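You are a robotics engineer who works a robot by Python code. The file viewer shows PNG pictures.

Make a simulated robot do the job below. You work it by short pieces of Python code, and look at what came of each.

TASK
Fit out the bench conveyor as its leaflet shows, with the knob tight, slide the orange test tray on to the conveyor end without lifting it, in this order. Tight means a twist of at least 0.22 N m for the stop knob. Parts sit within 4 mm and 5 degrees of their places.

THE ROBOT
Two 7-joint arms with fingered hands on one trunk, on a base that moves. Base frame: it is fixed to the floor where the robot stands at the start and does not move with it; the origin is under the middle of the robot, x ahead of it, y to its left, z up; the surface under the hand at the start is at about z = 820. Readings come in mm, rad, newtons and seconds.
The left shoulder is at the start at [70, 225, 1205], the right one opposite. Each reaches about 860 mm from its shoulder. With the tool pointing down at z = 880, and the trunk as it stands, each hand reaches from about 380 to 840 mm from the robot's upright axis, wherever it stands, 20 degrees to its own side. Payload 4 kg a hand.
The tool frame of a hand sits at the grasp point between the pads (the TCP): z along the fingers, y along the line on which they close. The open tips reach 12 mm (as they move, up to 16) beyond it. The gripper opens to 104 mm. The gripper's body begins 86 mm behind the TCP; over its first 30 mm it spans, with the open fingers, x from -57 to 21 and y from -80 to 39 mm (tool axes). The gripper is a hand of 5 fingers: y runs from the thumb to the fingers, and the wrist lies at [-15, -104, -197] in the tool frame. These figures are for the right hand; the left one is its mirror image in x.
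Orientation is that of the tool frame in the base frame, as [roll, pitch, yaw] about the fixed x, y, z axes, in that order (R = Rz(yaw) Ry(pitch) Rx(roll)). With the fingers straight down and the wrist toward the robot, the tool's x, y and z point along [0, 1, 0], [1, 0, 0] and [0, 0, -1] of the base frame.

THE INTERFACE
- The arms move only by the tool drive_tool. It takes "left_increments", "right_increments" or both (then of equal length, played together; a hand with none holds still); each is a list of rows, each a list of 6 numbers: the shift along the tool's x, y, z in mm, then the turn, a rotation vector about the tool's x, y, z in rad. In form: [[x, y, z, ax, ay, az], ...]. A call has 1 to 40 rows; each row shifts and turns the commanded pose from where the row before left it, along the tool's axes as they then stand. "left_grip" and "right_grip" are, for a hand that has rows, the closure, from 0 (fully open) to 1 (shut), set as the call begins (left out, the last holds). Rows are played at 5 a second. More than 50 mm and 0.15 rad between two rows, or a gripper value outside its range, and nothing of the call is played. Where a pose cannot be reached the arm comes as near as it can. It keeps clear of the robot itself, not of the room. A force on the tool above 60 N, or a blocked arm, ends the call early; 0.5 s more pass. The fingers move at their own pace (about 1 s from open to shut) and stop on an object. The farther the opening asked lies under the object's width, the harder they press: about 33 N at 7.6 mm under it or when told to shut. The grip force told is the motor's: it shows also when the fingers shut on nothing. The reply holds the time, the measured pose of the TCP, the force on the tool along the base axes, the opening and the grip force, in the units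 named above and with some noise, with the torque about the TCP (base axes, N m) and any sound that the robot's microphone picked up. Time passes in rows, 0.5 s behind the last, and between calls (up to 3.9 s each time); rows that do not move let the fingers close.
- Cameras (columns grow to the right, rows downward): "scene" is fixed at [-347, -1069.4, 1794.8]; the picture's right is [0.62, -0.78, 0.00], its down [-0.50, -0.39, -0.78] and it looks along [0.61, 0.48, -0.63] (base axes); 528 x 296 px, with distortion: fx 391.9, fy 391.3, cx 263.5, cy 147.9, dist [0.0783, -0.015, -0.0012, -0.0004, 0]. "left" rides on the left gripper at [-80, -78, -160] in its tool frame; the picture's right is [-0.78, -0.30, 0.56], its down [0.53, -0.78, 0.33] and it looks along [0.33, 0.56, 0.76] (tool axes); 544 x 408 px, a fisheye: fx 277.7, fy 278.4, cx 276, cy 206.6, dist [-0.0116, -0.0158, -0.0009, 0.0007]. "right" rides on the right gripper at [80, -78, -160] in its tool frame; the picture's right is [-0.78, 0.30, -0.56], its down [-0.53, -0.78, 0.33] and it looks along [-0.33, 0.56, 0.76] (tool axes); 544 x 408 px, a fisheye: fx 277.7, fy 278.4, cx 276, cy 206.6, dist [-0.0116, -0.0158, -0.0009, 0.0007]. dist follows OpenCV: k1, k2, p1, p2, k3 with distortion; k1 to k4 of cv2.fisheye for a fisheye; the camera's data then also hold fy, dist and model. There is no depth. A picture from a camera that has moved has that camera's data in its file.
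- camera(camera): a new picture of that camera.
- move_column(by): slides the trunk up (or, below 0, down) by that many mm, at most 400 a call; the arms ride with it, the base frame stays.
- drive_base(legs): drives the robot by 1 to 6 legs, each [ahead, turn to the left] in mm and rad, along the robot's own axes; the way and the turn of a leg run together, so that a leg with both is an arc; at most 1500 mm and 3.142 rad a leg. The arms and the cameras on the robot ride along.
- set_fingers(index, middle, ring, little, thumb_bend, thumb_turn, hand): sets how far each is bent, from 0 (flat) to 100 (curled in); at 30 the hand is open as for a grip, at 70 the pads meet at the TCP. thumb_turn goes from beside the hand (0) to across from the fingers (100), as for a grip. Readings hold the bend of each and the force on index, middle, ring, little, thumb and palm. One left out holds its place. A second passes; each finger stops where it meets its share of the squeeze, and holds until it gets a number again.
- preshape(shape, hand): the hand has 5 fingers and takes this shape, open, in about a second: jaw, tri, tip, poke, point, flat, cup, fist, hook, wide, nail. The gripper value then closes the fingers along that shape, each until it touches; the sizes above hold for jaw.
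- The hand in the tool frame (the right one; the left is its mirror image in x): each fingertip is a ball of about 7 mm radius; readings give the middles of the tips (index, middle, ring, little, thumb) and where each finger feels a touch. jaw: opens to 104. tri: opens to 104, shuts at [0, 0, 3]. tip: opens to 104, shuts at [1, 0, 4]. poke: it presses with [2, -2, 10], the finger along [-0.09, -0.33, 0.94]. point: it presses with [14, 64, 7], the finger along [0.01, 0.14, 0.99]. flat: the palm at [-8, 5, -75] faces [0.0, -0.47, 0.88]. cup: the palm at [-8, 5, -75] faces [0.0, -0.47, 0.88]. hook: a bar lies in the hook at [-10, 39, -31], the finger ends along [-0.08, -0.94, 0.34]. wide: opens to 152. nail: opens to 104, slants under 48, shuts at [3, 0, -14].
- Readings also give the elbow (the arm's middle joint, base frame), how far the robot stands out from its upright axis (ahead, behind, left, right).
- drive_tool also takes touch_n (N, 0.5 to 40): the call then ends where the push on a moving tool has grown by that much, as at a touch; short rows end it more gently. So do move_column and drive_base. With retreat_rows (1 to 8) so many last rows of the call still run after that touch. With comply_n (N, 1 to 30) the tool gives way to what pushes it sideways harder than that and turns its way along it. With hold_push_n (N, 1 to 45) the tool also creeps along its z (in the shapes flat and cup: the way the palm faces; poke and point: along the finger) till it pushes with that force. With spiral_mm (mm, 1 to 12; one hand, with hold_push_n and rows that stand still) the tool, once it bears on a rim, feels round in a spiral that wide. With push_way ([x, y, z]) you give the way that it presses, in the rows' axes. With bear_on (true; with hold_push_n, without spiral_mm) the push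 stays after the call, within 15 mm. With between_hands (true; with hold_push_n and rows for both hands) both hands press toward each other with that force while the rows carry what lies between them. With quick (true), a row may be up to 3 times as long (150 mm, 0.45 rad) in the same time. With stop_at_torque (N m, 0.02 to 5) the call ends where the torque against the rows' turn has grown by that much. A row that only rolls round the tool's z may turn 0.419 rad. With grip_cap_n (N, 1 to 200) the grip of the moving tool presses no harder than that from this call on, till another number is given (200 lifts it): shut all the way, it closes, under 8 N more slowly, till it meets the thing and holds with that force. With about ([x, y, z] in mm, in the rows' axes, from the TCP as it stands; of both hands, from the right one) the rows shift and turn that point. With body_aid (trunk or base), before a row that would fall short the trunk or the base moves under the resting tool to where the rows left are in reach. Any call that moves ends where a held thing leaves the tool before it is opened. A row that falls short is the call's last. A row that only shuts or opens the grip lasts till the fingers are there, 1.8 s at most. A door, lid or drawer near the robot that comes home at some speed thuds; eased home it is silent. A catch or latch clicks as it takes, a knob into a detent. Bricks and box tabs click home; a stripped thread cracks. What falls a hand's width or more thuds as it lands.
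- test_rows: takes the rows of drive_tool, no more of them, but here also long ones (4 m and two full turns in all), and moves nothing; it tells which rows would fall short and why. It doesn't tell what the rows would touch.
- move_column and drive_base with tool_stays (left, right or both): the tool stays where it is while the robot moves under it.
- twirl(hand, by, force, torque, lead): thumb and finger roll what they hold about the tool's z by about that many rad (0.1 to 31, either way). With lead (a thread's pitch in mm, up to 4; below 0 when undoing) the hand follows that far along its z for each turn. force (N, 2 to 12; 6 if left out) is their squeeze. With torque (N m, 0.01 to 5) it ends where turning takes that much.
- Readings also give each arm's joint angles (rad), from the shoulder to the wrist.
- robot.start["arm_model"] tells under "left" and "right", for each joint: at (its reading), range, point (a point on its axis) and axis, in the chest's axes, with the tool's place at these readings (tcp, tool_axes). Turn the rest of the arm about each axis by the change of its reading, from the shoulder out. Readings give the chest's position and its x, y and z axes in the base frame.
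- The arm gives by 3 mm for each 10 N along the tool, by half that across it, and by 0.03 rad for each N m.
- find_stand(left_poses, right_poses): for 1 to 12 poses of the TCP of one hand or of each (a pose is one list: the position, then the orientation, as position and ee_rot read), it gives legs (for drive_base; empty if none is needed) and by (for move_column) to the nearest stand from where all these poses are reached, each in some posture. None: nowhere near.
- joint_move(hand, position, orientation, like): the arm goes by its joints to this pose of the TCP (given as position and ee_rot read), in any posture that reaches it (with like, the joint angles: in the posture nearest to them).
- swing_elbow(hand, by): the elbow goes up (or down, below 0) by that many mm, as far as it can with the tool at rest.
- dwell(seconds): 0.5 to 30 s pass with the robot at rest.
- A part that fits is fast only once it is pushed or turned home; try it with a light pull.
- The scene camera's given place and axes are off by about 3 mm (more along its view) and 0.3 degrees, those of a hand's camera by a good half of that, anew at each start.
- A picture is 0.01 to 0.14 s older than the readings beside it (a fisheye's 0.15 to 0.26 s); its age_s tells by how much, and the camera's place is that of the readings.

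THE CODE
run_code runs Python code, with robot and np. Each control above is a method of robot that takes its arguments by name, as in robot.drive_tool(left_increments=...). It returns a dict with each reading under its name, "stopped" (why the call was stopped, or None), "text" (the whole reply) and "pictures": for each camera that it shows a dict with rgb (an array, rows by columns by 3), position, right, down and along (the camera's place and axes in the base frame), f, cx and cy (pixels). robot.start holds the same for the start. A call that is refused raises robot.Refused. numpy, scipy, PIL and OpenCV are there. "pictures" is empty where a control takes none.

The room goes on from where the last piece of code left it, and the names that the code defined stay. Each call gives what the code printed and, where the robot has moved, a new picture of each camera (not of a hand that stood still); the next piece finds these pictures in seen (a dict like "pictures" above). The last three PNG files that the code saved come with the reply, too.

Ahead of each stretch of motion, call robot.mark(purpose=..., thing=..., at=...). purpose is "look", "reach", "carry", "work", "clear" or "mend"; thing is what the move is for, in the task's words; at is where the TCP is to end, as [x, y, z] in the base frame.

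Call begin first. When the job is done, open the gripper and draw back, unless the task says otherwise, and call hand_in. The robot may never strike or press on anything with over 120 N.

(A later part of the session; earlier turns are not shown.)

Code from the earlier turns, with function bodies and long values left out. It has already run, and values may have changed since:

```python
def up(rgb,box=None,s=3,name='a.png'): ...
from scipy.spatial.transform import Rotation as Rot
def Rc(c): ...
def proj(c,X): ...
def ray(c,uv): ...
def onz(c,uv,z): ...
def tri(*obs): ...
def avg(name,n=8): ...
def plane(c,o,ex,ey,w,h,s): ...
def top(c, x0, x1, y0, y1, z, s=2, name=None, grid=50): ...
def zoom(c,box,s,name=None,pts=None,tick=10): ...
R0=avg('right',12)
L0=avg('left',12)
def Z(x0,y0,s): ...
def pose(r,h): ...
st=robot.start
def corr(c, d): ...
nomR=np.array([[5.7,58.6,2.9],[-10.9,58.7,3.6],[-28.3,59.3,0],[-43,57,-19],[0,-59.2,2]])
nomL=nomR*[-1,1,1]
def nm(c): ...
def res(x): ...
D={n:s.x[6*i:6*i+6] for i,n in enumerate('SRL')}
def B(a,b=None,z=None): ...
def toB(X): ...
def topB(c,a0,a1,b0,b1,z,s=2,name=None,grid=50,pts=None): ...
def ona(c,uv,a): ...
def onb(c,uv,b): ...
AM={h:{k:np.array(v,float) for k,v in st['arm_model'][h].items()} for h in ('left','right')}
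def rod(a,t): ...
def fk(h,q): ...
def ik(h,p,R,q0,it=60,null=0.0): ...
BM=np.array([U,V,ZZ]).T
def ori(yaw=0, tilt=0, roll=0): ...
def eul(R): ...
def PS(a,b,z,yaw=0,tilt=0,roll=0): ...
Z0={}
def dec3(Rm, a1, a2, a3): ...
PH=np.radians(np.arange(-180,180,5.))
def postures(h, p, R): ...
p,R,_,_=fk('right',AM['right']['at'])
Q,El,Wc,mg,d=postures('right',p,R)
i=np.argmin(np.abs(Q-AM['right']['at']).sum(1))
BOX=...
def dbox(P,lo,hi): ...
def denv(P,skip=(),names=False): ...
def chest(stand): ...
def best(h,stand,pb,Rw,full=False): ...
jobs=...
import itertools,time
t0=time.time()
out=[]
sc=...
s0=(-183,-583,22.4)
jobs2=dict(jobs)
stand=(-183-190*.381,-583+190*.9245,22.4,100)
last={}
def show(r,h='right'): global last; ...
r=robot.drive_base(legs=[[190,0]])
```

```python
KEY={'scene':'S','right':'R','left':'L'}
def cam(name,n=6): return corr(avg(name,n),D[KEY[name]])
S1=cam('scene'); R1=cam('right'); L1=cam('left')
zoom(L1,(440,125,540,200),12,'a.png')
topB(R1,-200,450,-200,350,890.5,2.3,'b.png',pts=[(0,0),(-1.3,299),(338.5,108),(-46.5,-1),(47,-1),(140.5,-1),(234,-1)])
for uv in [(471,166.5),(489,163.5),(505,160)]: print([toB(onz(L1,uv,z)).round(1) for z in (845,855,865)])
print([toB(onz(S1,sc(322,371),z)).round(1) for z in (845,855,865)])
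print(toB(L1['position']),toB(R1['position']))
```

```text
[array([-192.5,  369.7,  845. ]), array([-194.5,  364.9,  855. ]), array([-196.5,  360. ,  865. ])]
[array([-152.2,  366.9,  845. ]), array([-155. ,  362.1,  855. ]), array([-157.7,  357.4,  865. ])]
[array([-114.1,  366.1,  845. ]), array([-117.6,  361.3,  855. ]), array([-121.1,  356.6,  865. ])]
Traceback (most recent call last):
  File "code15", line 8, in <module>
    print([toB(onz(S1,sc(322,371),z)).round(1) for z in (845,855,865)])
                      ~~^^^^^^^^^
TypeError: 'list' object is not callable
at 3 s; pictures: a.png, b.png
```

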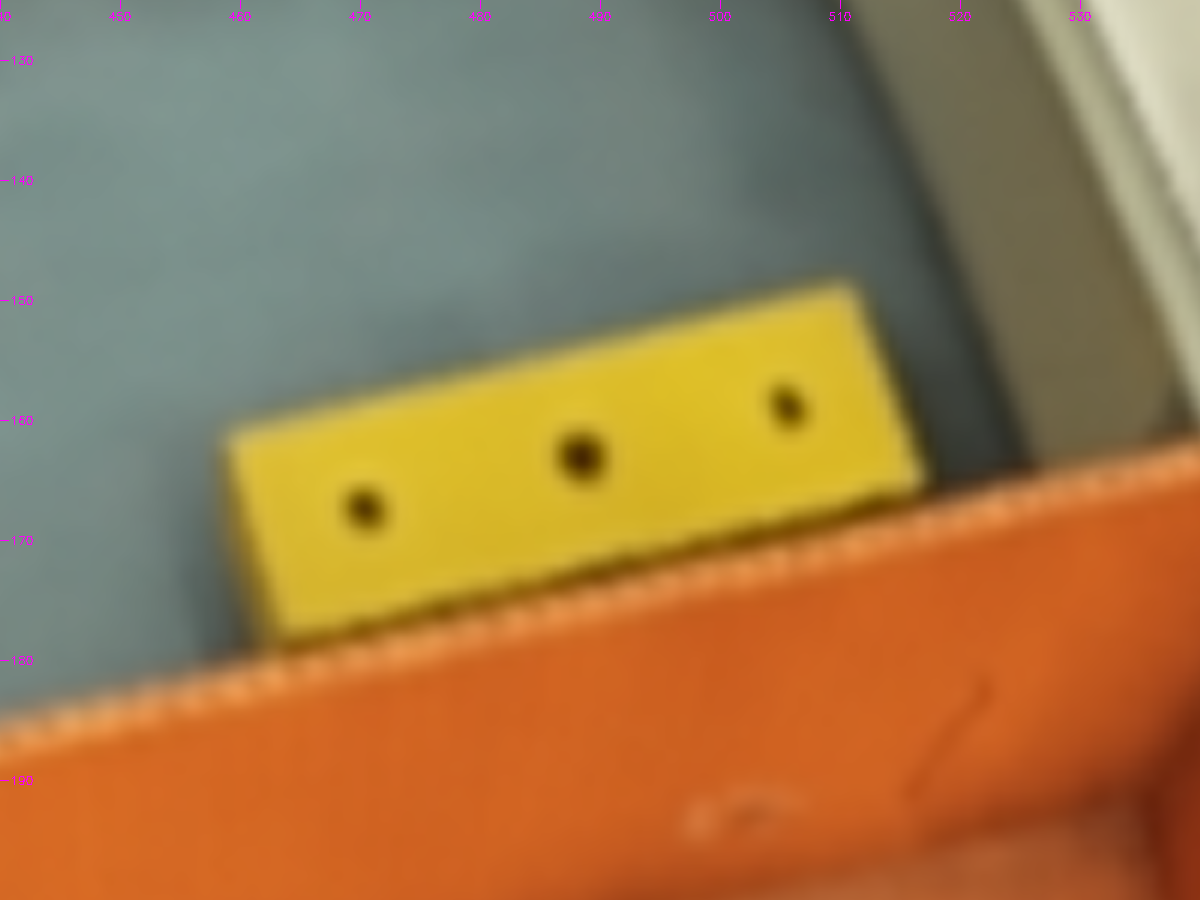

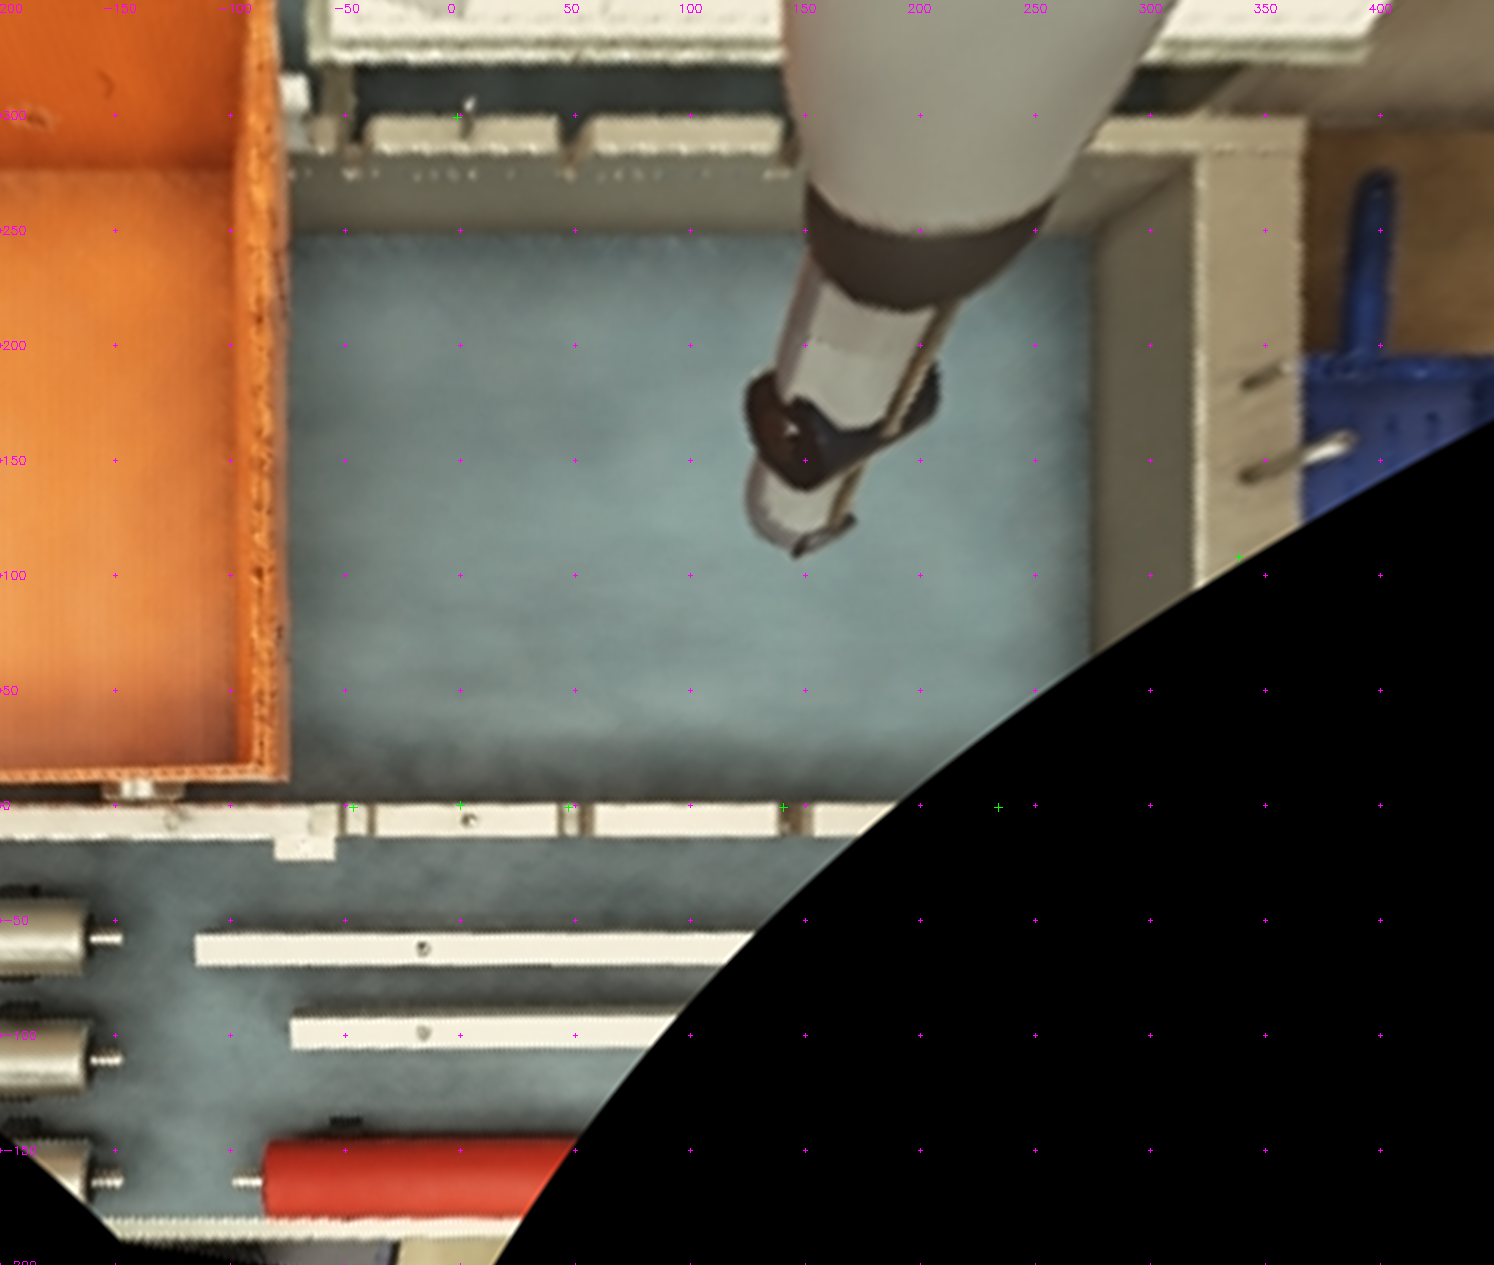

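```python
print(avg('right',1)['position'],avg('right',1)['along'],seen['right']['position'],seen['right']['along'],seen['right']['age_s'], r['pictures']['right']['position'] if r['pictures'] else None)
print(avg('left',1)['position'],avg('left',1)['along'])
# camera pose in tool frame, from the start
def campose(c): return np.array(c['position']),Rc(c).T
MNT={}
for h,c in (('right',R0),('left',L0)):
    pc,Rm=campose(c); Rt=np.array([[0,1,0],[1,0,0],[0,0,-1.]]).T; p,R=pose(st,h); MNT[h]=(R.T@(pc-p),R.T@Rm); print(h,MNT[h][0],MNT[h][1].T.round(4))
p,R=pose(r,'right'); tp=p+nomR@R.T
p,R=pose(r,'left'); tq=p+nomL@R.T
zoom(S1,(240,0,320,90),12,'a.png',np.vstack([tp,tq]))
zoom(R1,(60,250,200,390),8,'b.png')
zoom(R1,(200,170,370,408),5,'c.png')
print([toB(onz(S1,Z(285,80,12)(322,371),z)).round(1) for z in (845,855,865)])
```

```text
[ 490.2 -343.  1356.1] [ 0.5585 -0.3338 -0.7593] [ 490.2 -343.  1356.1] [ 0.5585 -0.3338 -0.7593] 0.221 None
[ 696.  -165.9 1352.9] [ 0.5579  0.3344 -0.7595]
right [  79.60365121  -76.24893315 -159.42490053] [[-0.7771  0.2974 -0.5547]
 [-0.5349 -0.7765  0.333 ]
 [-0.3318  0.5555  0.7625]]
left [ -79.38384707  -79.22150931 -159.74697896] [[-0.7758 -0.2964  0.5571]
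 [ 0.5349 -0.7772  0.3313]
 [ 0.3348  0.555   0.7615]]
[array([-167.1,  370.6,  845. ]), array([-155.4,  361.5,  855. ]), array([-143.7,  352.4,  865. ])]
at 3 s; pictures: a.png, b.png, c.png
```

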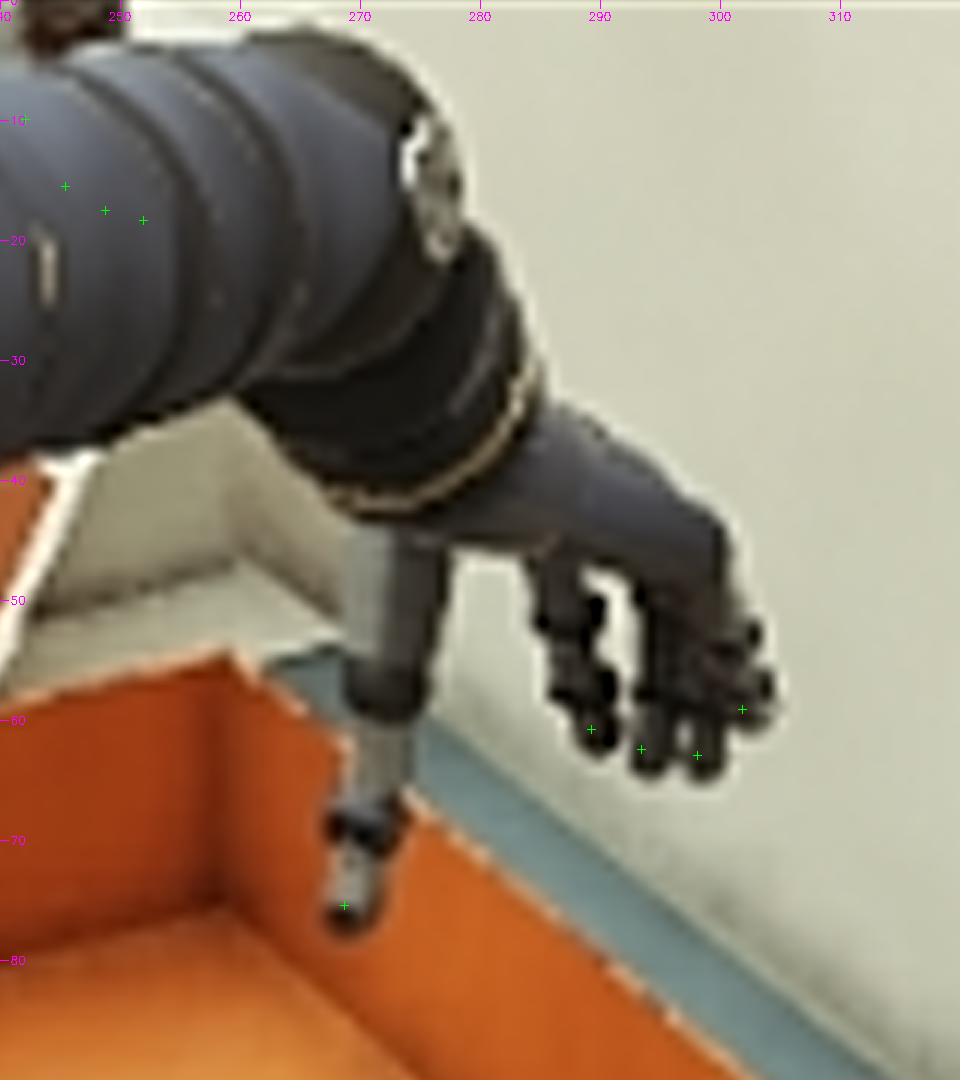

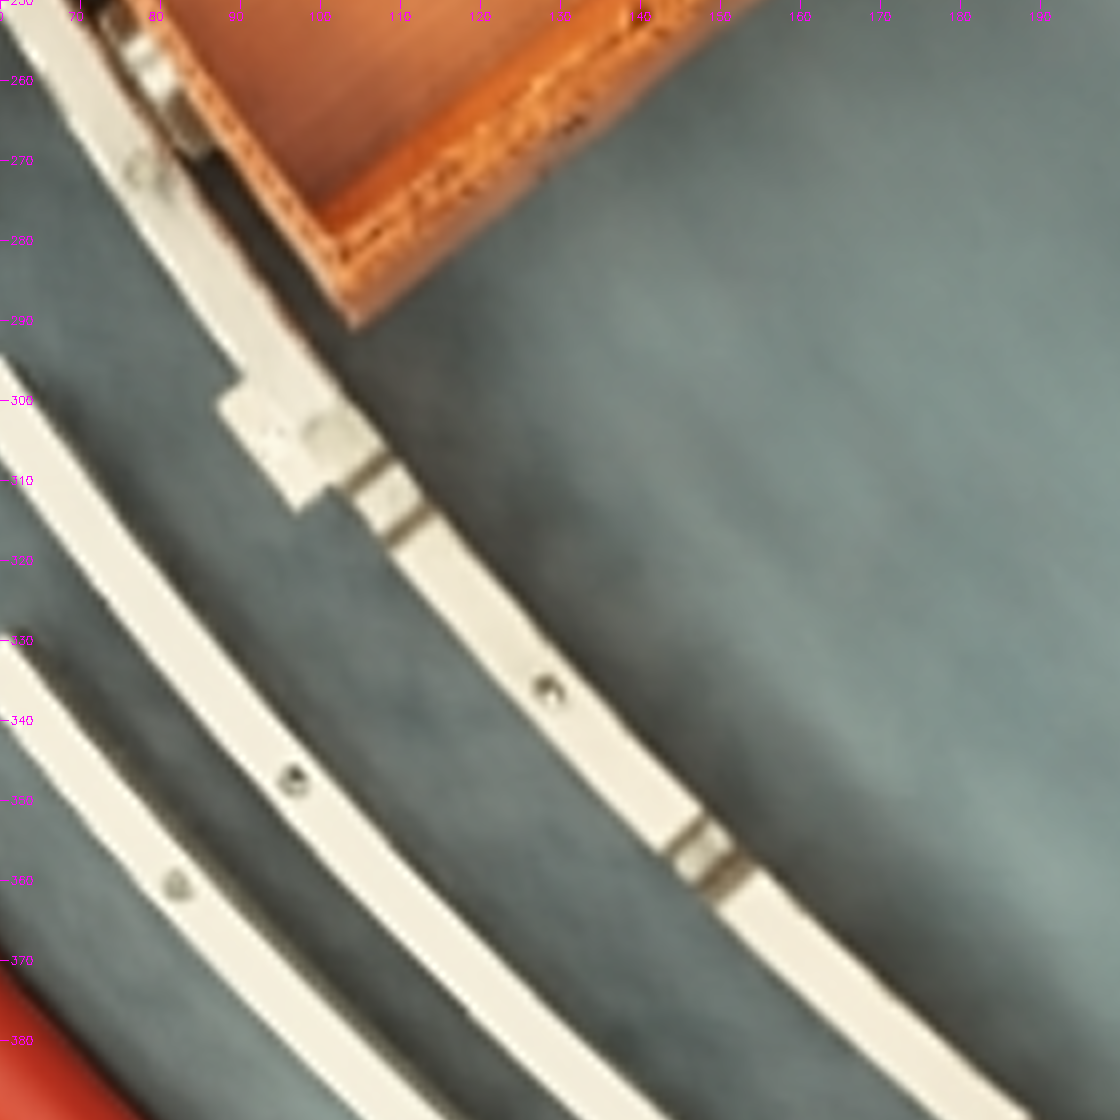

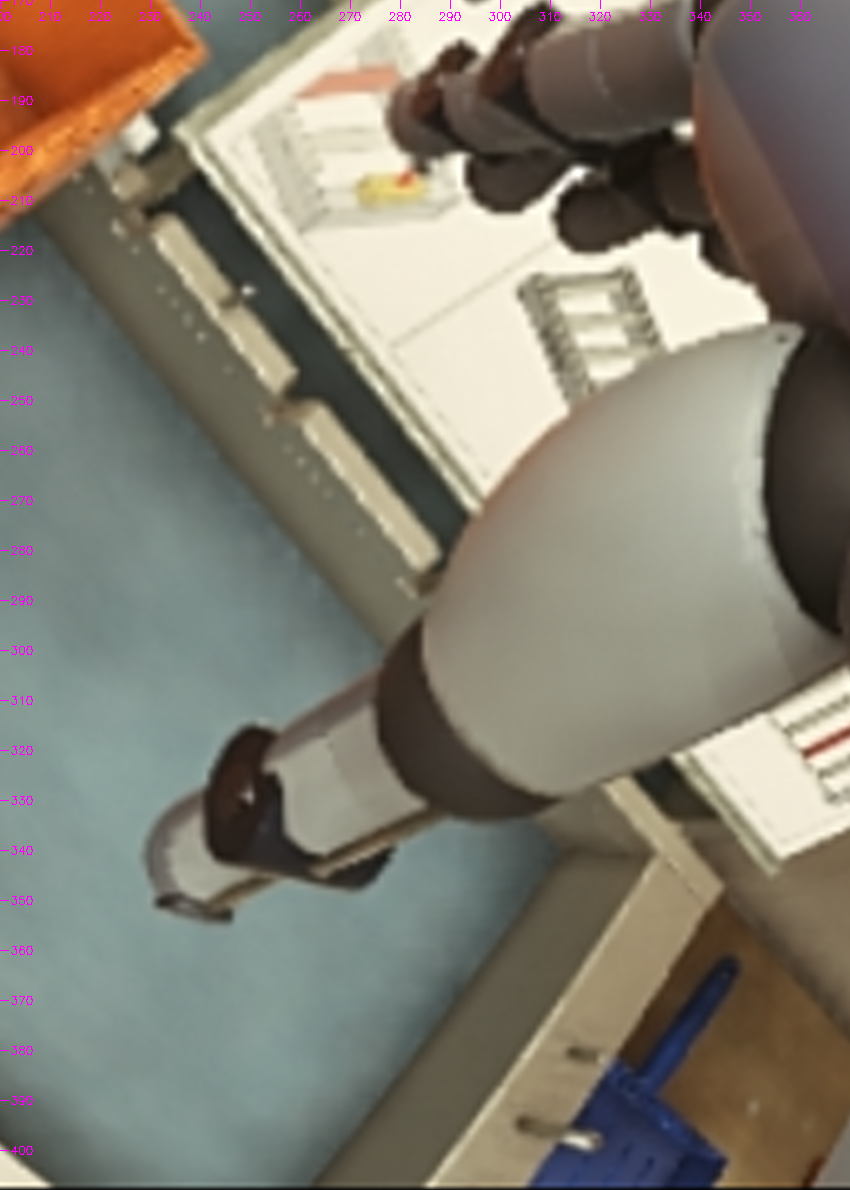

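```python
r=robot.dwell(seconds=1.5); show(r); show(r,'left'); print(r['chest position'],r['chest axes'],r['robot x, y, heading'])
S1=cam('scene'); R1=cam('right'); L1=cam('left'); print(R1['position'],R1['along'])
topB(R1,-200,450,-200,350,890.5,2.3,'b.png',pts=[(0,0),(-1.3,299),(338.5,108),(-46.5,-1),(47,-1),(140.5,-1),(234,-1)])
topB(L1,-260,-40,300,420,855,5,'a.png',grid=20)
```

```text
t 5.0 stop None right B [  -7.3  105.5 1194.5] y [-0.383  0.924 -0.001] z [ 0.    -0.001 -1.   ] F [ 0.6  0.2 -0.4] M [-0.02  0.01 -0.04] w 103.7 g 0.0 q [0.59, 2.201, -0.625, 2.262, 1.766, -0.688, 0.407] elb [ 217. -233. 1468.]
t 5.0 stop None left B [-396.9  168.1 1190.9] y [-0.382  0.924  0.001] z [-0.     0.001 -1.   ] F [0.4 0.1 0.6] M [ 0.02 -0.02  0.  ] w 103.8 g 0.0 q [1.272, -0.112, -0.894, 1.408, 0.435, -1.878, 0.963] elb [-560. -116. 1221.]
[191.6, 0.4, 1304.3] [[1.0, 0.0001, -0.0003], [-0.0001, 1.0, 0.0003], [0.0003, -0.0003, 1.0]] [190.3, -2.3, 0.001]
[ 496.9543782  -343.00452329 1355.20917788] [ 0.55359767 -0.33393811 -0.76289905]
at 5 s; pictures: scene, right, left, b.png, a.png
```

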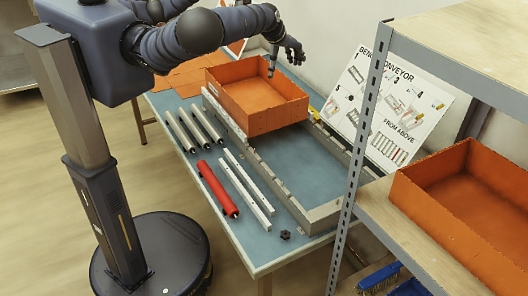

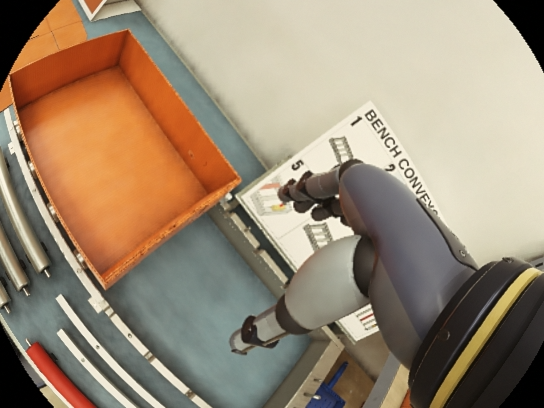

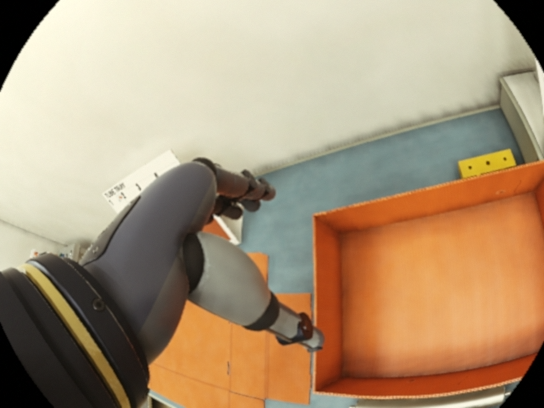

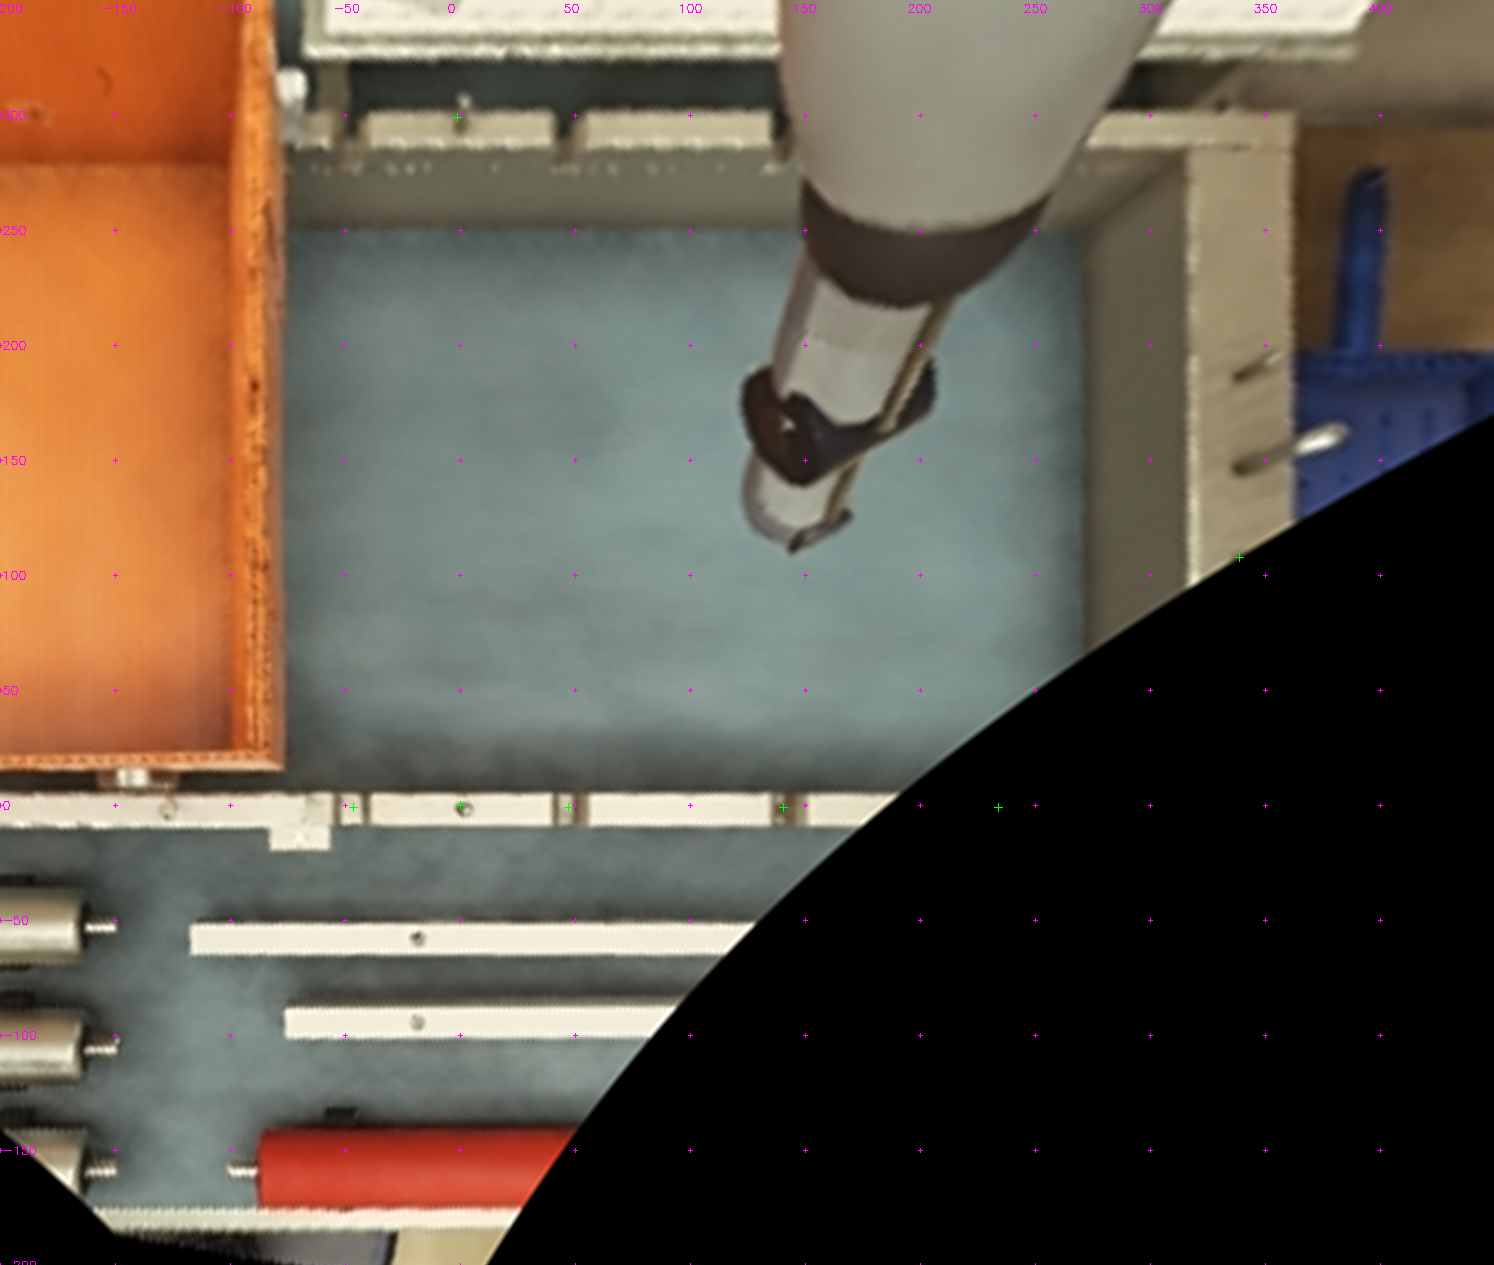

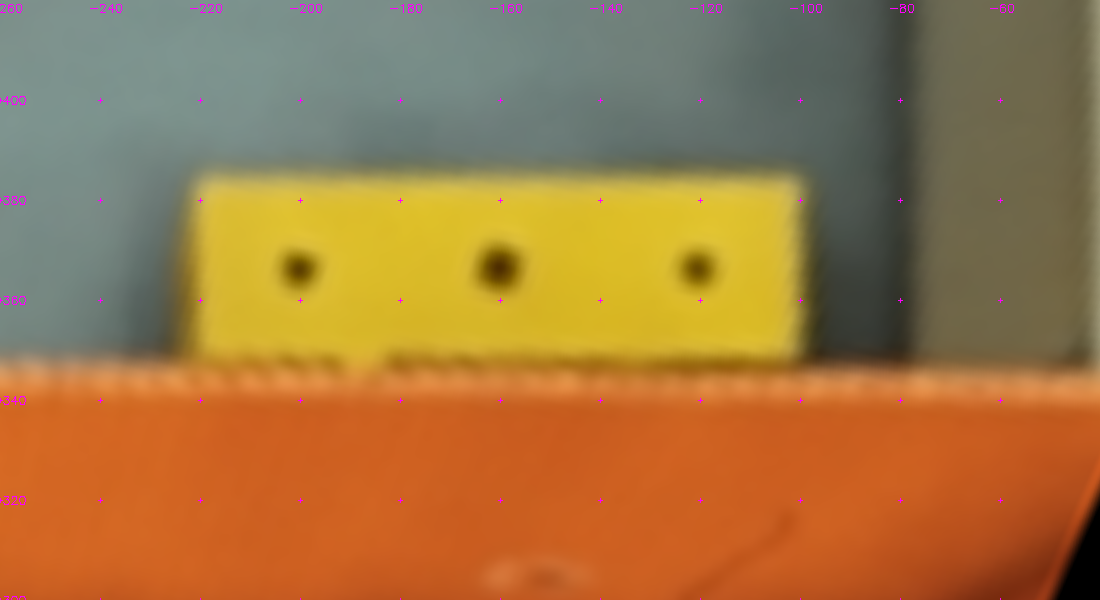

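```python
from scipy.interpolate import PchipInterpolator
BOX['far']=([-480,287,821],[362,301,891]); BOX['fixF']=([-480,287,891],[-68,301,920])
CMD={}
def sync(h,r=None):
    r=r or last; CMD[h]=pose(r,h)
sync('right',r); sync('left',r)
def WP(a,b,z,yaw=0,tilt=0,roll=0): return (B(a,b,z),ori(yaw,tilt,roll))
def path(start,wps,v=42,w=0.13,blend=45,acc=14,vend=None):
    # poly-line of poses with rounded corners, sampled into rows with an eased speed profile
    ps=[start]+list(wps); P_=[];Q_=[]
    k=v/w
    for (p0,R0_),(p1,R1_) in zip(ps[:-1],ps[1:]):
        rv=Rot.from_matrix(R1_@R0_.T).as_rotvec(); n=max(2,int(max(np.linalg.norm(p1-p0),k*np.linalg.norm(rv))))
        for t in np.arange(n)/n:
            P_.append(p0+(p1-p0)*t); Q_.append(Rot.from_rotvec(rv*t).as_matrix()@R0_)
    P_.append(ps[-1][0]); Q_.append(ps[-1][1]); P_=np.array(P_); Q_=np.array(Q_); N=len(P_)
    if len(ps)>2 and blend:
        P2=P_.copy(); Q2=Q_.copy()
        for i in range(N):
            m=min(blend,i,N-1-i); wt=(m+1-np.abs(np.arange(-m,m+1))).astype(float); wt/=wt.sum()
            P2[i]=wt@P_[i-m:i+m+1]; u,_,vt=np.linalg.svd(np.tensordot(wt,Q_[i-m:i+m+1],1)); Q2[i]=u@vt
        P_,Q_=P2,Q2
    ds=np.maximum(np.linalg.norm(np.diff(P_,axis=0),axis=1),k*Rot.from_matrix(Q_[1:]@np.transpose(Q_[:-1],(0,2,1))).magnitude())
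    s_=np.concatenate([[0],np.cumsum(ds)]); Ls=s_[-1]; ae=vend or acc
    for n in range(1,200):
        sp=np.minimum.reduce([np.full(n,float(v)),acc*(np.arange(n)+.7),ae*(np.arange(n)[::-1]+.6)])
        if sp.sum()>=Ls: break
    ss=np.cumsum(sp)*Ls/sp.sum(); out=[]
    for x in ss:
        f=np.interp(x,s_,np.arange(N)); i=min(int(f),N-2); f-=i
        u,_,vt=np.linalg.svd(Q_[i]*(1-f)+Q_[i+1]*f); out.append((P_[i]*(1-f)+P_[i+1]*f,u@vt))
    out[-1]=ps[-1]
    return out
def torows(start,poses):
    rows=[]; p,R=start
    for p1,R1_ in poses:
        rows.append((R.T@(p1-p)).tolist()+Rot.from_matrix(R.T@R1_).as_rotvec().tolist()); p,R=p1,R1_
    return rows
def handpts(h,wd=40):
    t=wd/2+7; P_=[]
    for x in (6,-11,-28,-43):
        dz=-18 if x==-43 else 0
        P_+= [(x,t,3+dz,7.5),(x,t*.75+21,-16+dz,8.5),(x,t*.45+33,-42+dz*.7,9.5),(x,26,-75,14)]
    P_+=[(0,-t,2,8),(0,-t-10,-22,10),(0,-t*.6-26,-55,14),(0,-52,-100,22),(-18,-10,-100,36),(-18,-40,-120,38),(-15,-70,-152,47),(-15,-104,-197,48),(80,-78,-160,28)]
    P_=np.array(P_,float)
    if h=='left': P_[:,0]*=-1
    return P_
def clear(h,poses,wd=40,held=None,skip=()):
    H=handpts(h,wd); out={}
    for tag,PP in (('hand',H),('held',held)):
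        if PP is None: continue
        for i,(p,R) in enumerate(poses):
            ds=denv(toB(p+PP[:,:3]@R.T),skip,True)
            for k,d in ds.items():
                m=(d-PP[:,3]).min()
                if m<30 and m<out.get((tag,k),(99,))[0]: out[(tag,k)]=(round(float(m)),i)
    return out
def go(h,wps,grip=None,dry=False,wd=40,held=None,pk={},tail=0,**kw):
    poses=path(CMD[h],wps,**pk); rows=torows(CMD[h],poses)+[[0]*6]*tail
    if dry:
        print(len(rows),'rows',clear(h,poses,wd,held)); print(robot.test_rows(**{h+'_increments':rows[:40]})['text']); return poses
    a={h+'_increments':rows}
    if grip is not None: a[h+'_grip']=grip
    r=robot.drive_tool(**a,**kw); show(r,h)
    if r['stopped']: sync(h,r)
    else:
        CMD[h]=poses[-1]; p,R=pose(r,h); print('    off',(BM.T@(p-CMD[h][0])).round(1),np.degrees(BM.T@Rot.from_matrix(R@CMD[h][1].T).as_rotvec()).round(2))
    return r
def test(h,wps):
    print(robot.test_rows(**{h+'_increments':torows(CMD[h],wps)})['text'])
pre=[WP(-200,-90,1070,5,5),WP(-312,-178,905,0,18)]
go('right',pre,dry=True,wd=48)
test('right',pre+[WP(-312,-172.5,847,0,18),WP(-312,-170,930,0,15),WP(-150,-130,1030,30,10),WP(30,60,1040,90,20),WP(-20,146,950,90,42),WP(-46.5,146,881,90,42)])
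```

```text
16 rows {}
right hand would fall short: row 4, 5, 6, 7, 8, 9, 10, 11, 12, 13, 14, 15, 16 (row 4: joint 4 at its end (1 is at the shoulder); short by 36.0 mm and 0.035 rad; another posture of the arm reaches the last pose; with body_aid the robot looks for a place from which the rows are in reach)
right fingertips at the last pose, as now bent (base frame): [[481.0, -49.0, 921.0], [475.0, -65.0, 920.0], [468.0, -80.0, 924.0], [455.0, -91.0, 941.0], [375.0, -12.0, 885.0]]
right hand would fall short: row 1, 2, 3, 4, 5, 6 (row 1: joint 4 at its end (1 is at the shoulder); short by 232.0 mm and 0.244 rad; another posture of the arm reaches the last pose; with body_aid the robot looks for a place from which the rows are in reach)
right fingertips at the last pose, as now bent (base frame): [[636.0, -358.0, 918.0], [652.0, -363.0, 918.0], [667.0, -372.0, 921.0], [675.0, -391.0, 934.0], [608.0, -441.0, 840.0]]
at 5 s; pictures: scene
```

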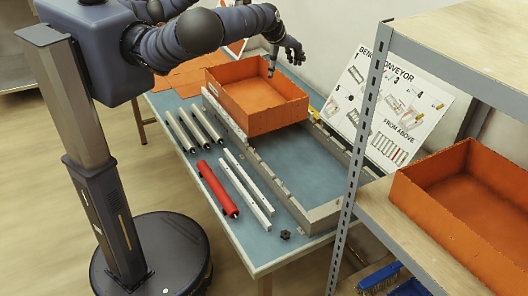

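```python
def getstand(r):
    c=toB(r['chest position']); f=BM.T@np.array(r['chest axes'][0]); return (c[0],c[1],np.degrees(np.arctan2(-f[0],f[1])),c[2]-1205)
stand=getstand(last); print(stand)
def best(h,stand,pb,Rw,full=False):
    c,Rch=chest(stand); r=postures(h,Rch.T@(np.array(pb,float)-c),Rch.T@BM.T@Rw)
    if r is None: return (-9,None,None,None) 
    Q,El,Wc,mg,d=r; Sx=Z0[h]['pts'][1]; t=np.linspace(0,1,6)[:,None,None]
    fa=El+(Wc-El)*t; ua=Sx+(El-Sx)*(0.5+t/2)
    cl=np.minimum((denv(fa@Rch.T+c)-50).min(0),(denv(ua@Rch.T+c)-60).min(0))
    tb=([-130,-130,-160],[115,130,350])
    sf=np.minimum((dbox(fa,*tb)-50).min(0),(dbox(ua,*tb)-55).min(0))
    sc=np.minimum.reduce([mg/0.3,cl/40,sf/30,np.full(len(mg),(638-d)/35)])
    if full: return sc,Q,El@Rch.T+c,d
    i=np.argmax(np.minimum(sc,1.5)+0.01*(sc>1.5)*mg); return sc[i],Q[i],El[i]@Rch.T+c,d
def swiv(h,poses,stand_=None,every=1):
    for i,(p,R) in enumerate(poses):
        if i%every and i!=len(poses)-1: continue
        o=best(h,stand_ or stand,toB(p),R,True)
        if o[1] is None: print(i,'out of reach'); continue
        sc,Q,El,d=o; m=sc.reshape(4,-1); s_=''
        for br in range(4):
            if m[br].max()>0: s_+=' %d|'%br+''.join('.' if x<0 else '-' if x<.5 else '+' if x<1 else '#' for x in m[br][::2])
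        print('%2d'%i,toB(p).round(),round(d),s_)
def curpost(h):
    q=np.array(last[h+'_joint angles']); p,R=pose(last,h); sc,Q,El,d=best(h,stand,toB(p),R,True); i=np.argmin(np.abs(Q-q).sum(1)); print('branch',i//72,'col',i%72/2,'score',sc[i])
curpost('right')
pre=[WP(-10,40,1020,15,0),WP(-150,-110,950,5,8),WP(-312,-178,910,0,18)]
ps_=go('right',pre,dry=True,wd=48); swiv('right',ps_)
```

```text
(np.float64(-253.64562263406046), np.float64(-407.81755767795556), np.float64(22.43190476740047), np.float64(99.29999999999995))
branch 1 col 6.5 score 0.8438171635416447
17 rows {('hand', 'tray'): (1, 7)}
right hand would fall short: row 6, 7, 8, 9, 10, 11, 12, 13, 14, 15, 16, 17 (row 6: joint 4 at its end (1 is at the shoulder); short by 11.0 mm and 0.017 rad; another posture of the arm reaches the last pose; with body_aid the robot looks for a place from which the rows are in reach)
right fingertips at the last pose, as now bent (base frame): [[481.0, -49.0, 926.0], [476.0, -65.0, 925.0], [468.0, -80.0, 929.0], [455.0, -91.0, 946.0], [376.0, -12.0, 891.0]]
 0 [  -7.  102. 1186.] 304  0|.....++++++++....................... 1|....-++++++++....................... 2|...........+++-............----++++- 3|...........+++-............----++++-
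 1 [  -8.   94. 1164.] 290  0|....-++++++++-...................... 1|....-++++++++-...................... 2|-..........++++-...........----++++- 3|-..........++++-...........----++++-
 2 [  -8.   81. 1130.] 272  0|...-----------...................... 1|...-----------...................... 2|-..........-----...........--------- 3|-..........-----...........---------
 3 [  -9.   67. 1092.] 256  0|..-.-----------..................... 1|..-------------..................... 2|--........-----...........---------- 3|-.........------..........----------
 4 [ -10.   53. 1055.] 246  0|..-.-----------..................... 1|..-------------..................... 2|---.......-----...........---------- 3|.--.......-------.........----------
 5 [ -17.   34. 1021.] 232 
6 out of reach
7 out of reach
8 out of reach
9 out of reach
10 out of reach
11 out of reach
12 [-218. -138.  933.] 236 
13 [-254. -154.  924.] 273  2|..................-------........... 3|..................-------...........
14 [-285. -167.  917.] 307  2|...................-+++++........... 3|...................-+++++...........
15 [-305. -175.  912.] 329  2|...................-++++-........... 3|...................-++++-...........
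16 [-312. -178.  910.] 338  2|...................-++++-........... 3|...................-++++-...........
at 5 s; pictures: scene
```

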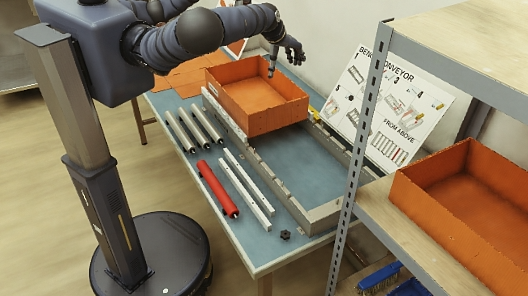

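```python
pre=[WP(-150,-60,1090,110,-10),WP(-300,-165,980,175,-20),WP(-312,-172.5,905,180,-20)]
ps_=go('right',pre,dry=True,wd=48); swiv('right',ps_,every=2)
ps2=path(ps_[-1],[WP(-312,-172.5,847,180,-20)])+path(WP(-312,-172.5,847,180,-20),[WP(-312,-172.5,960,180,-15),WP(-100,-130,1030,150,0),WP(30,60,1030,90,20),WP(-20,146,950,90,42),WP(-46.5,146,881,90,42)])
swiv('right',ps2,every=2)
test('right',ps_[::2]+ps2[::2]+[ps2[-1]])
```

```text
25 rows {}
right hand would fall short: row 14 (row 14: joint 4 at its end (1 is at the shoulder); short by 22.0 mm and 0.122 rad; another posture of the arm reaches the last pose; with body_aid the robot looks for a place from which the rows are in reach)
right fingertips at the last pose, as now bent (base frame): [[380.0, -20.0, 882.0], [386.0, -4.0, 881.0], [392.0, 12.0, 885.0], [393.0, 28.0, 903.0], [484.0, -57.0, 924.0]]
 0 [ -10.  102. 1192.] 308  0|.....-+++++++....................... 1|....-++++++++....................... 2|...........+++-............-----+++- 3|...........+++-............-----+++-
 2 [ -28.   82. 1180.] 296  0|....-..------....................... 1|....-++++++++....................... 2|...........----............-----+++- 3|...........+++-............-----+++-
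 4 [ -52.   54. 1162.] 282  0|....-+-............................. 1|....-++++++++....................... 2|-...........................----+++- 3|-..........+++-.............----+++-
 6 [ -76.   26. 1144.] 269  0|....-------......................... 1|....---------....................... 2|-.............................------ 3|-..........----...............------
 8 [-100.   -2. 1127.] 256  0|...---------........................ 1|....--------........................ 2|-.........-----................----- 3|-.........-----................-----
10 [-124.  -30. 1109.] 245  0|...-------.......................... 1|....------.......................... 2|..........-----.................---. 3|..........-----.................---.
12 [-149.  -58. 1091.] 236 
14 [-181.  -82. 1067.] 229 
16 [-215. -106. 1042.] 233 
18 [-249. -129. 1017.] 248  2|....----------...................... 3|....----------......................
20 [-283. -153.  992.] 273  2|...-----------...................... 3|...-----------......................
22 [-307. -169.  935.] 313  2|...--+++++++++-..................... 3|...--+++++++++-.....................
24 [-312. -173.  905.] 332  2|....--+#####+++-.................... 3|....--+#####+++-....................
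 0 [-312. -173.  896.] 336  2|....--+#####+++-.................... 3|....--+#####+++-....................
 2 [-312. -173.  855.] 361  2|.....-++####++++-................... 3|.....-++####++++-...................
 4 [-312. -173.  857.] 361  2|.....-++####++++-................... 3|.....-++####++++-...................
 6 [-312. -172.  917.] 331  2|....-++#####++--.................... 3|....-++#####++--....................
 8 [-269. -164.  974.] 280  2|....-----------..................... 3|....-----------.....................
10 [-192. -148. 1000.] 239  0|.....-.............................. 1|.....-.............................. 2|......--------...................... 3|......--------......................
12 [-116. -132. 1024.] 235 
14 [ -75.  -93. 1030.] 280  0|..--------.......................... 1|...-------.......................... 2|.........-----...............------. 3|.........-----...............------.
16 [ -45.  -49. 1030.] 332  0|.-+#######----...................... 1|.-..-+####----...................... 2|----.....-##+-..............-+##++-- 3|.-.......-##+-..............-+##++-.
18 [ -15.   -5. 1030.] 381  0|-+########+---.....................- 1|.-...-+###+---...................... 2|----.....-+#+-...............-+##+++ 3|.-.......-+#+-...............-+++-..
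20 [  15.   39. 1030.] 426  0|+#########++++-...................-- 1|-+-...-+##++++-..................... 2|+++-.....-+##+-...............-+#+++ 3|-+-......-+##+-...............--....
22 [ 10.  94. 998.] 491  0|++#####-.....-....................-- 1|+++-...-.....-....................-- 2|.......-######+-...............-+--. 3|.......-+#####+-..................-.
24 [-22. 143. 942.] 565  2|....##########++-................... 3|....-...-+####++-...................
26 [-44. 146. 889.] 589  2|..-+##########++--.................. 3|..-+-...-+####++--..................
27 [-47. 146. 881.] 592  2|..-###########++--.................. 3|..-+-...-+####++--..................
right hand would fall short: row 8, 9, 10, 20 (row 8: joint 4 at its end (1 is at the shoulder); short by 46.0 mm and 0.244 rad; another posture of the arm reaches the last pose; with body_aid the robot looks for a place from which the rows are in reach)
right fingertips at the last pose, as now bent (base frame): [[636.0, -358.0, 918.0], [652.0, -363.0, 918.0], [667.0, -372.0, 921.0], [676.0, -391.0, 934.0], [608.0, -441.0, 840.0]]
at 5 s; pictures: scene
```

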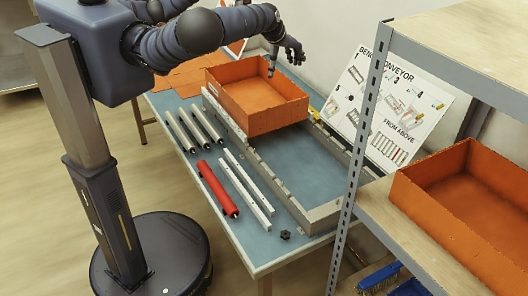

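```python
pre=[WP(-120,10,1065,115,8),WP(-290,-130,975,175,-8),WP(-312,-174,905,180,-18)]
ps_=go('right',pre,dry=True,wd=48); swiv('right',ps_,every=2)
def rollerpts(r=17.5): return np.array([(x,0,0,r) for x in np.linspace(-125,125,11)]+[(-150,0,0,4),(150,0,0,4)])
ps2=path(ps_[-1],[WP(-312,-172.5,847,180,-18)])+path(WP(-312,-172.5,847,180,-18),[WP(-312,-165,940,180,-12),WP(-150,-50,1045,155,12),WP(10,110,1045,90,25),WP(-20,146,950,90,42),WP(-46.5,146,881,90,42)])
swiv('right',ps2,every=2); print(clear('right',ps2[4:],35,rollerpts()))
test('right',ps_[::2]+ps2[::2]+[ps2[-1]])
```

```text
26 rows {}
every row is in reach
right fingertips at the last pose, as now bent (base frame): [[378.0, -19.0, 885.0], [384.0, -3.0, 883.0], [389.0, 13.0, 887.0], [391.0, 28.0, 906.0], [483.0, -56.0, 922.0]]
 0 [  -9.  104. 1192.] 309  0|.....-+++++++....................... 1|....-++++++++....................... 2|...........+++-............----++++- 3|...........+++-............----++++-
 2 [ -22.   93. 1177.] 308  0|....--..------...................... 1|....-++++++++-...................... 2|-..........----.............--+++++- 3|-..........++++-............--+++++-
 4 [ -40.   78. 1157.] 310  0|...--++--........................... 1|...-.++++++++-...................... 2|-...........................-+++++++ 3|-..........++++-............-+++++++
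 6 [ -57.   63. 1137.] 316  0|...-+++++++++-...................... 1|...-.-+++++++-...................... 2|--.........++++-.............-++++++ 3|--.........++++-.............-++++++
 8 [ -75.   48. 1117.] 324  0|..--+######+--...................... 1|..--.-+####+--...................... 2|---.......-###+-.............-++##++ 3|---.......-###+-.............--+++++
10 [ -93.   33. 1097.] 333  0|..-+######+-........................ 1|..--..+###+-........................ 2|-.........####+-.............-++#++- 3|-.........####+-................----
12 [-110.   18. 1076.] 342  0|..-+#####+.......................... 1|..-..-+##+.......................... 2|.........+###+-..............--+++-- 3|.........+###+-....................-
14 [-138.   -5. 1056.] 337  0|..-+####+........................... 1|..-..-##+........................... 2|........-####+-...............--+-.. 3|........-####+-...............---...
16 [-177.  -37. 1035.] 318  0|...-+++-............................ 1|.....++-............................ 2|.......-++++++-.................-... 3|.......-++++++-.................-...
18 [-217.  -70. 1014.] 309  0|....-+-............................. 1|....-+-............................. 2|......-+++++++-..................... 3|......-+++++++-.....................
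20 [-257. -103.  993.] 313  2|.....-++++++++-..................... 3|.....-++++++++-.....................
22 [-295. -140.  958.] 325  2|....-++######+-..................... 3|....-++######+-.....................
24 [-310. -170.  912.] 332  2|....--+######+--.................... 3|....--+######+--....................
25 [-312. -174.  905.] 334  2|....--+#####+++-.................... 3|....--+#####+++-....................
 0 [-312. -174.  896.] 339  2|....--+#####+++-.................... 3|....--+#####+++-....................
 2 [-312. -173.  855.] 364  2|.....-++####++++-................... 3|.....-++####++++-...................
 4 [-312. -172.  857.] 365  2|.....-++####++++-................... 3|.....-++####++++-...................
 6 [-311. -166.  918.] 339  2|....-++######+--.................... 3|....-++######+--....................
 8 [-264. -131.  971.] 314  2|.....-++++++++-..................... 3|.....-++++++++-.....................
10 [-204.  -88. 1010.] 323  0|....--.............................. 1|....--.............................. 2|......-#####+-...................... 3|......-#####+-......................
12 [-145.  -44. 1044.] 359  0|...-+#+-............................ 1|.....-+-............................ 2|.......+####+-.................--... 3|.......+####+-.................--...
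14 [-108.   -8. 1045.] 387  0|..-+###+............................ 1|.....-++............................ 2|........####+-...............-+++-.. 3|........####+-...............-+++-..
16 [ -72.   28. 1045.] 417  0|.-+#####............................ 1|.-....-+............................ 2|........####+-................-++--. 3|........####+-................---...
18 [ -36.   64. 1045.] 446  0|-+######+..........................- 1|-+-...-++..........................- 2|........-####+-................-++-- 3|........-####+-....................-
20 [-1.000e+00  1.000e+02  1.044e+03] 473  0|+#######+-........................-- 1|+#+-...-+-........................-- 2|-.......-####++-...............-+++- 3|-.......-####++-.................---
22 [-10. 134. 982.] 534  2|.....+########+--...............-... 3|........-+####+--...............-...
24 [-36. 146. 910.] 581  2|...+##########++--.................. 3|...+-...-+####++--..................
26 [-47. 146. 881.] 592  2|..-###########++--.................. 3|..-+-...-+####++--..................
{('hand', 'table'): (18, 0), ('hand', 'tray'): (3, 22), ('held', 'table'): (18, 0), ('held', 'tray'): (17, 22), ('held', 'leaf'): (12, 20), ('held', 'near'): (-8, 22), ('held', 'far'): (-9, 22), ('held', 'fixN'): (11, 22), ('held', 'fixF'): (11, 22)}
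right hand would fall short: row 25, 26, 27, 28 (row 25: joint 5 at its end (1 is at the shoulder); short by 54.0 mm and 0.157 rad; another posture of the arm reaches the last pose; with body_aid the robot looks for a place from which the rows are in reach)
right fingertips at the last pose, as now bent (base frame): [[636.0, -358.0, 918.0], [652.0, -364.0, 918.0], [667.0, -373.0, 921.0], [675.0, -391.0, 934.0], [608.0, -442.0, 841.0]]
at 5 s; pictures: scene
```

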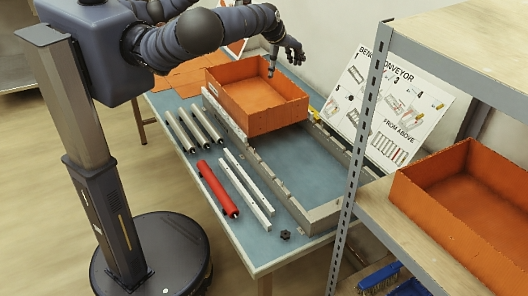

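```python
robot.mark(purpose='reach',thing='steel roller',at=B(-312,-172.5,847).tolist())
r=go('right',pre,grip=0.52,tail=2); curpost('right'); print(r['right_fingertips'])
S2=cam('scene'); R2=cam('right')
topB(R2,-500,-100,-230,30,847,3.5,'a.png',grid=25,pts=[(-466,-172.5),(-158.5,-172.5),(-466,-114.5),(-158.5,-114.5),(-466,-57),(-158.5,-57)])
zoom(S2,(130,50,240,170),9,'b.png')
```

```text
t 10.6 stop None right B [-312.9 -174.5  905.4] y [-0.002 -0.949 -0.315] z [-0.     0.315 -0.949] F [-0.3  0.7 -0.5] M [ 0.02 -0.03 -0.04] w 48.6 g 0.1 q [0.897, 0.426, -1.607, 2.166, 1.166, -1.482, -1.028] elb [ -53.   12. 1113.]
    ["right joints allow a turn about the tool's z of: [1.222, -2.269]"]
    off [-0.9 -0.5  0.4] [ 0.37  0.06 -0.1 ]
branch 3 col 11.5 score 1.1337111804509257
[[6.4, 31.7, 3.3], [-11.0, 31.8, 4.3], [-27.1, 32.9, 0.3], [-42.4, 35.0, -12.5], [-0.5, -32.8, 2.4]]
at 11 s; pictures: scene, right, a.png, b.png
```

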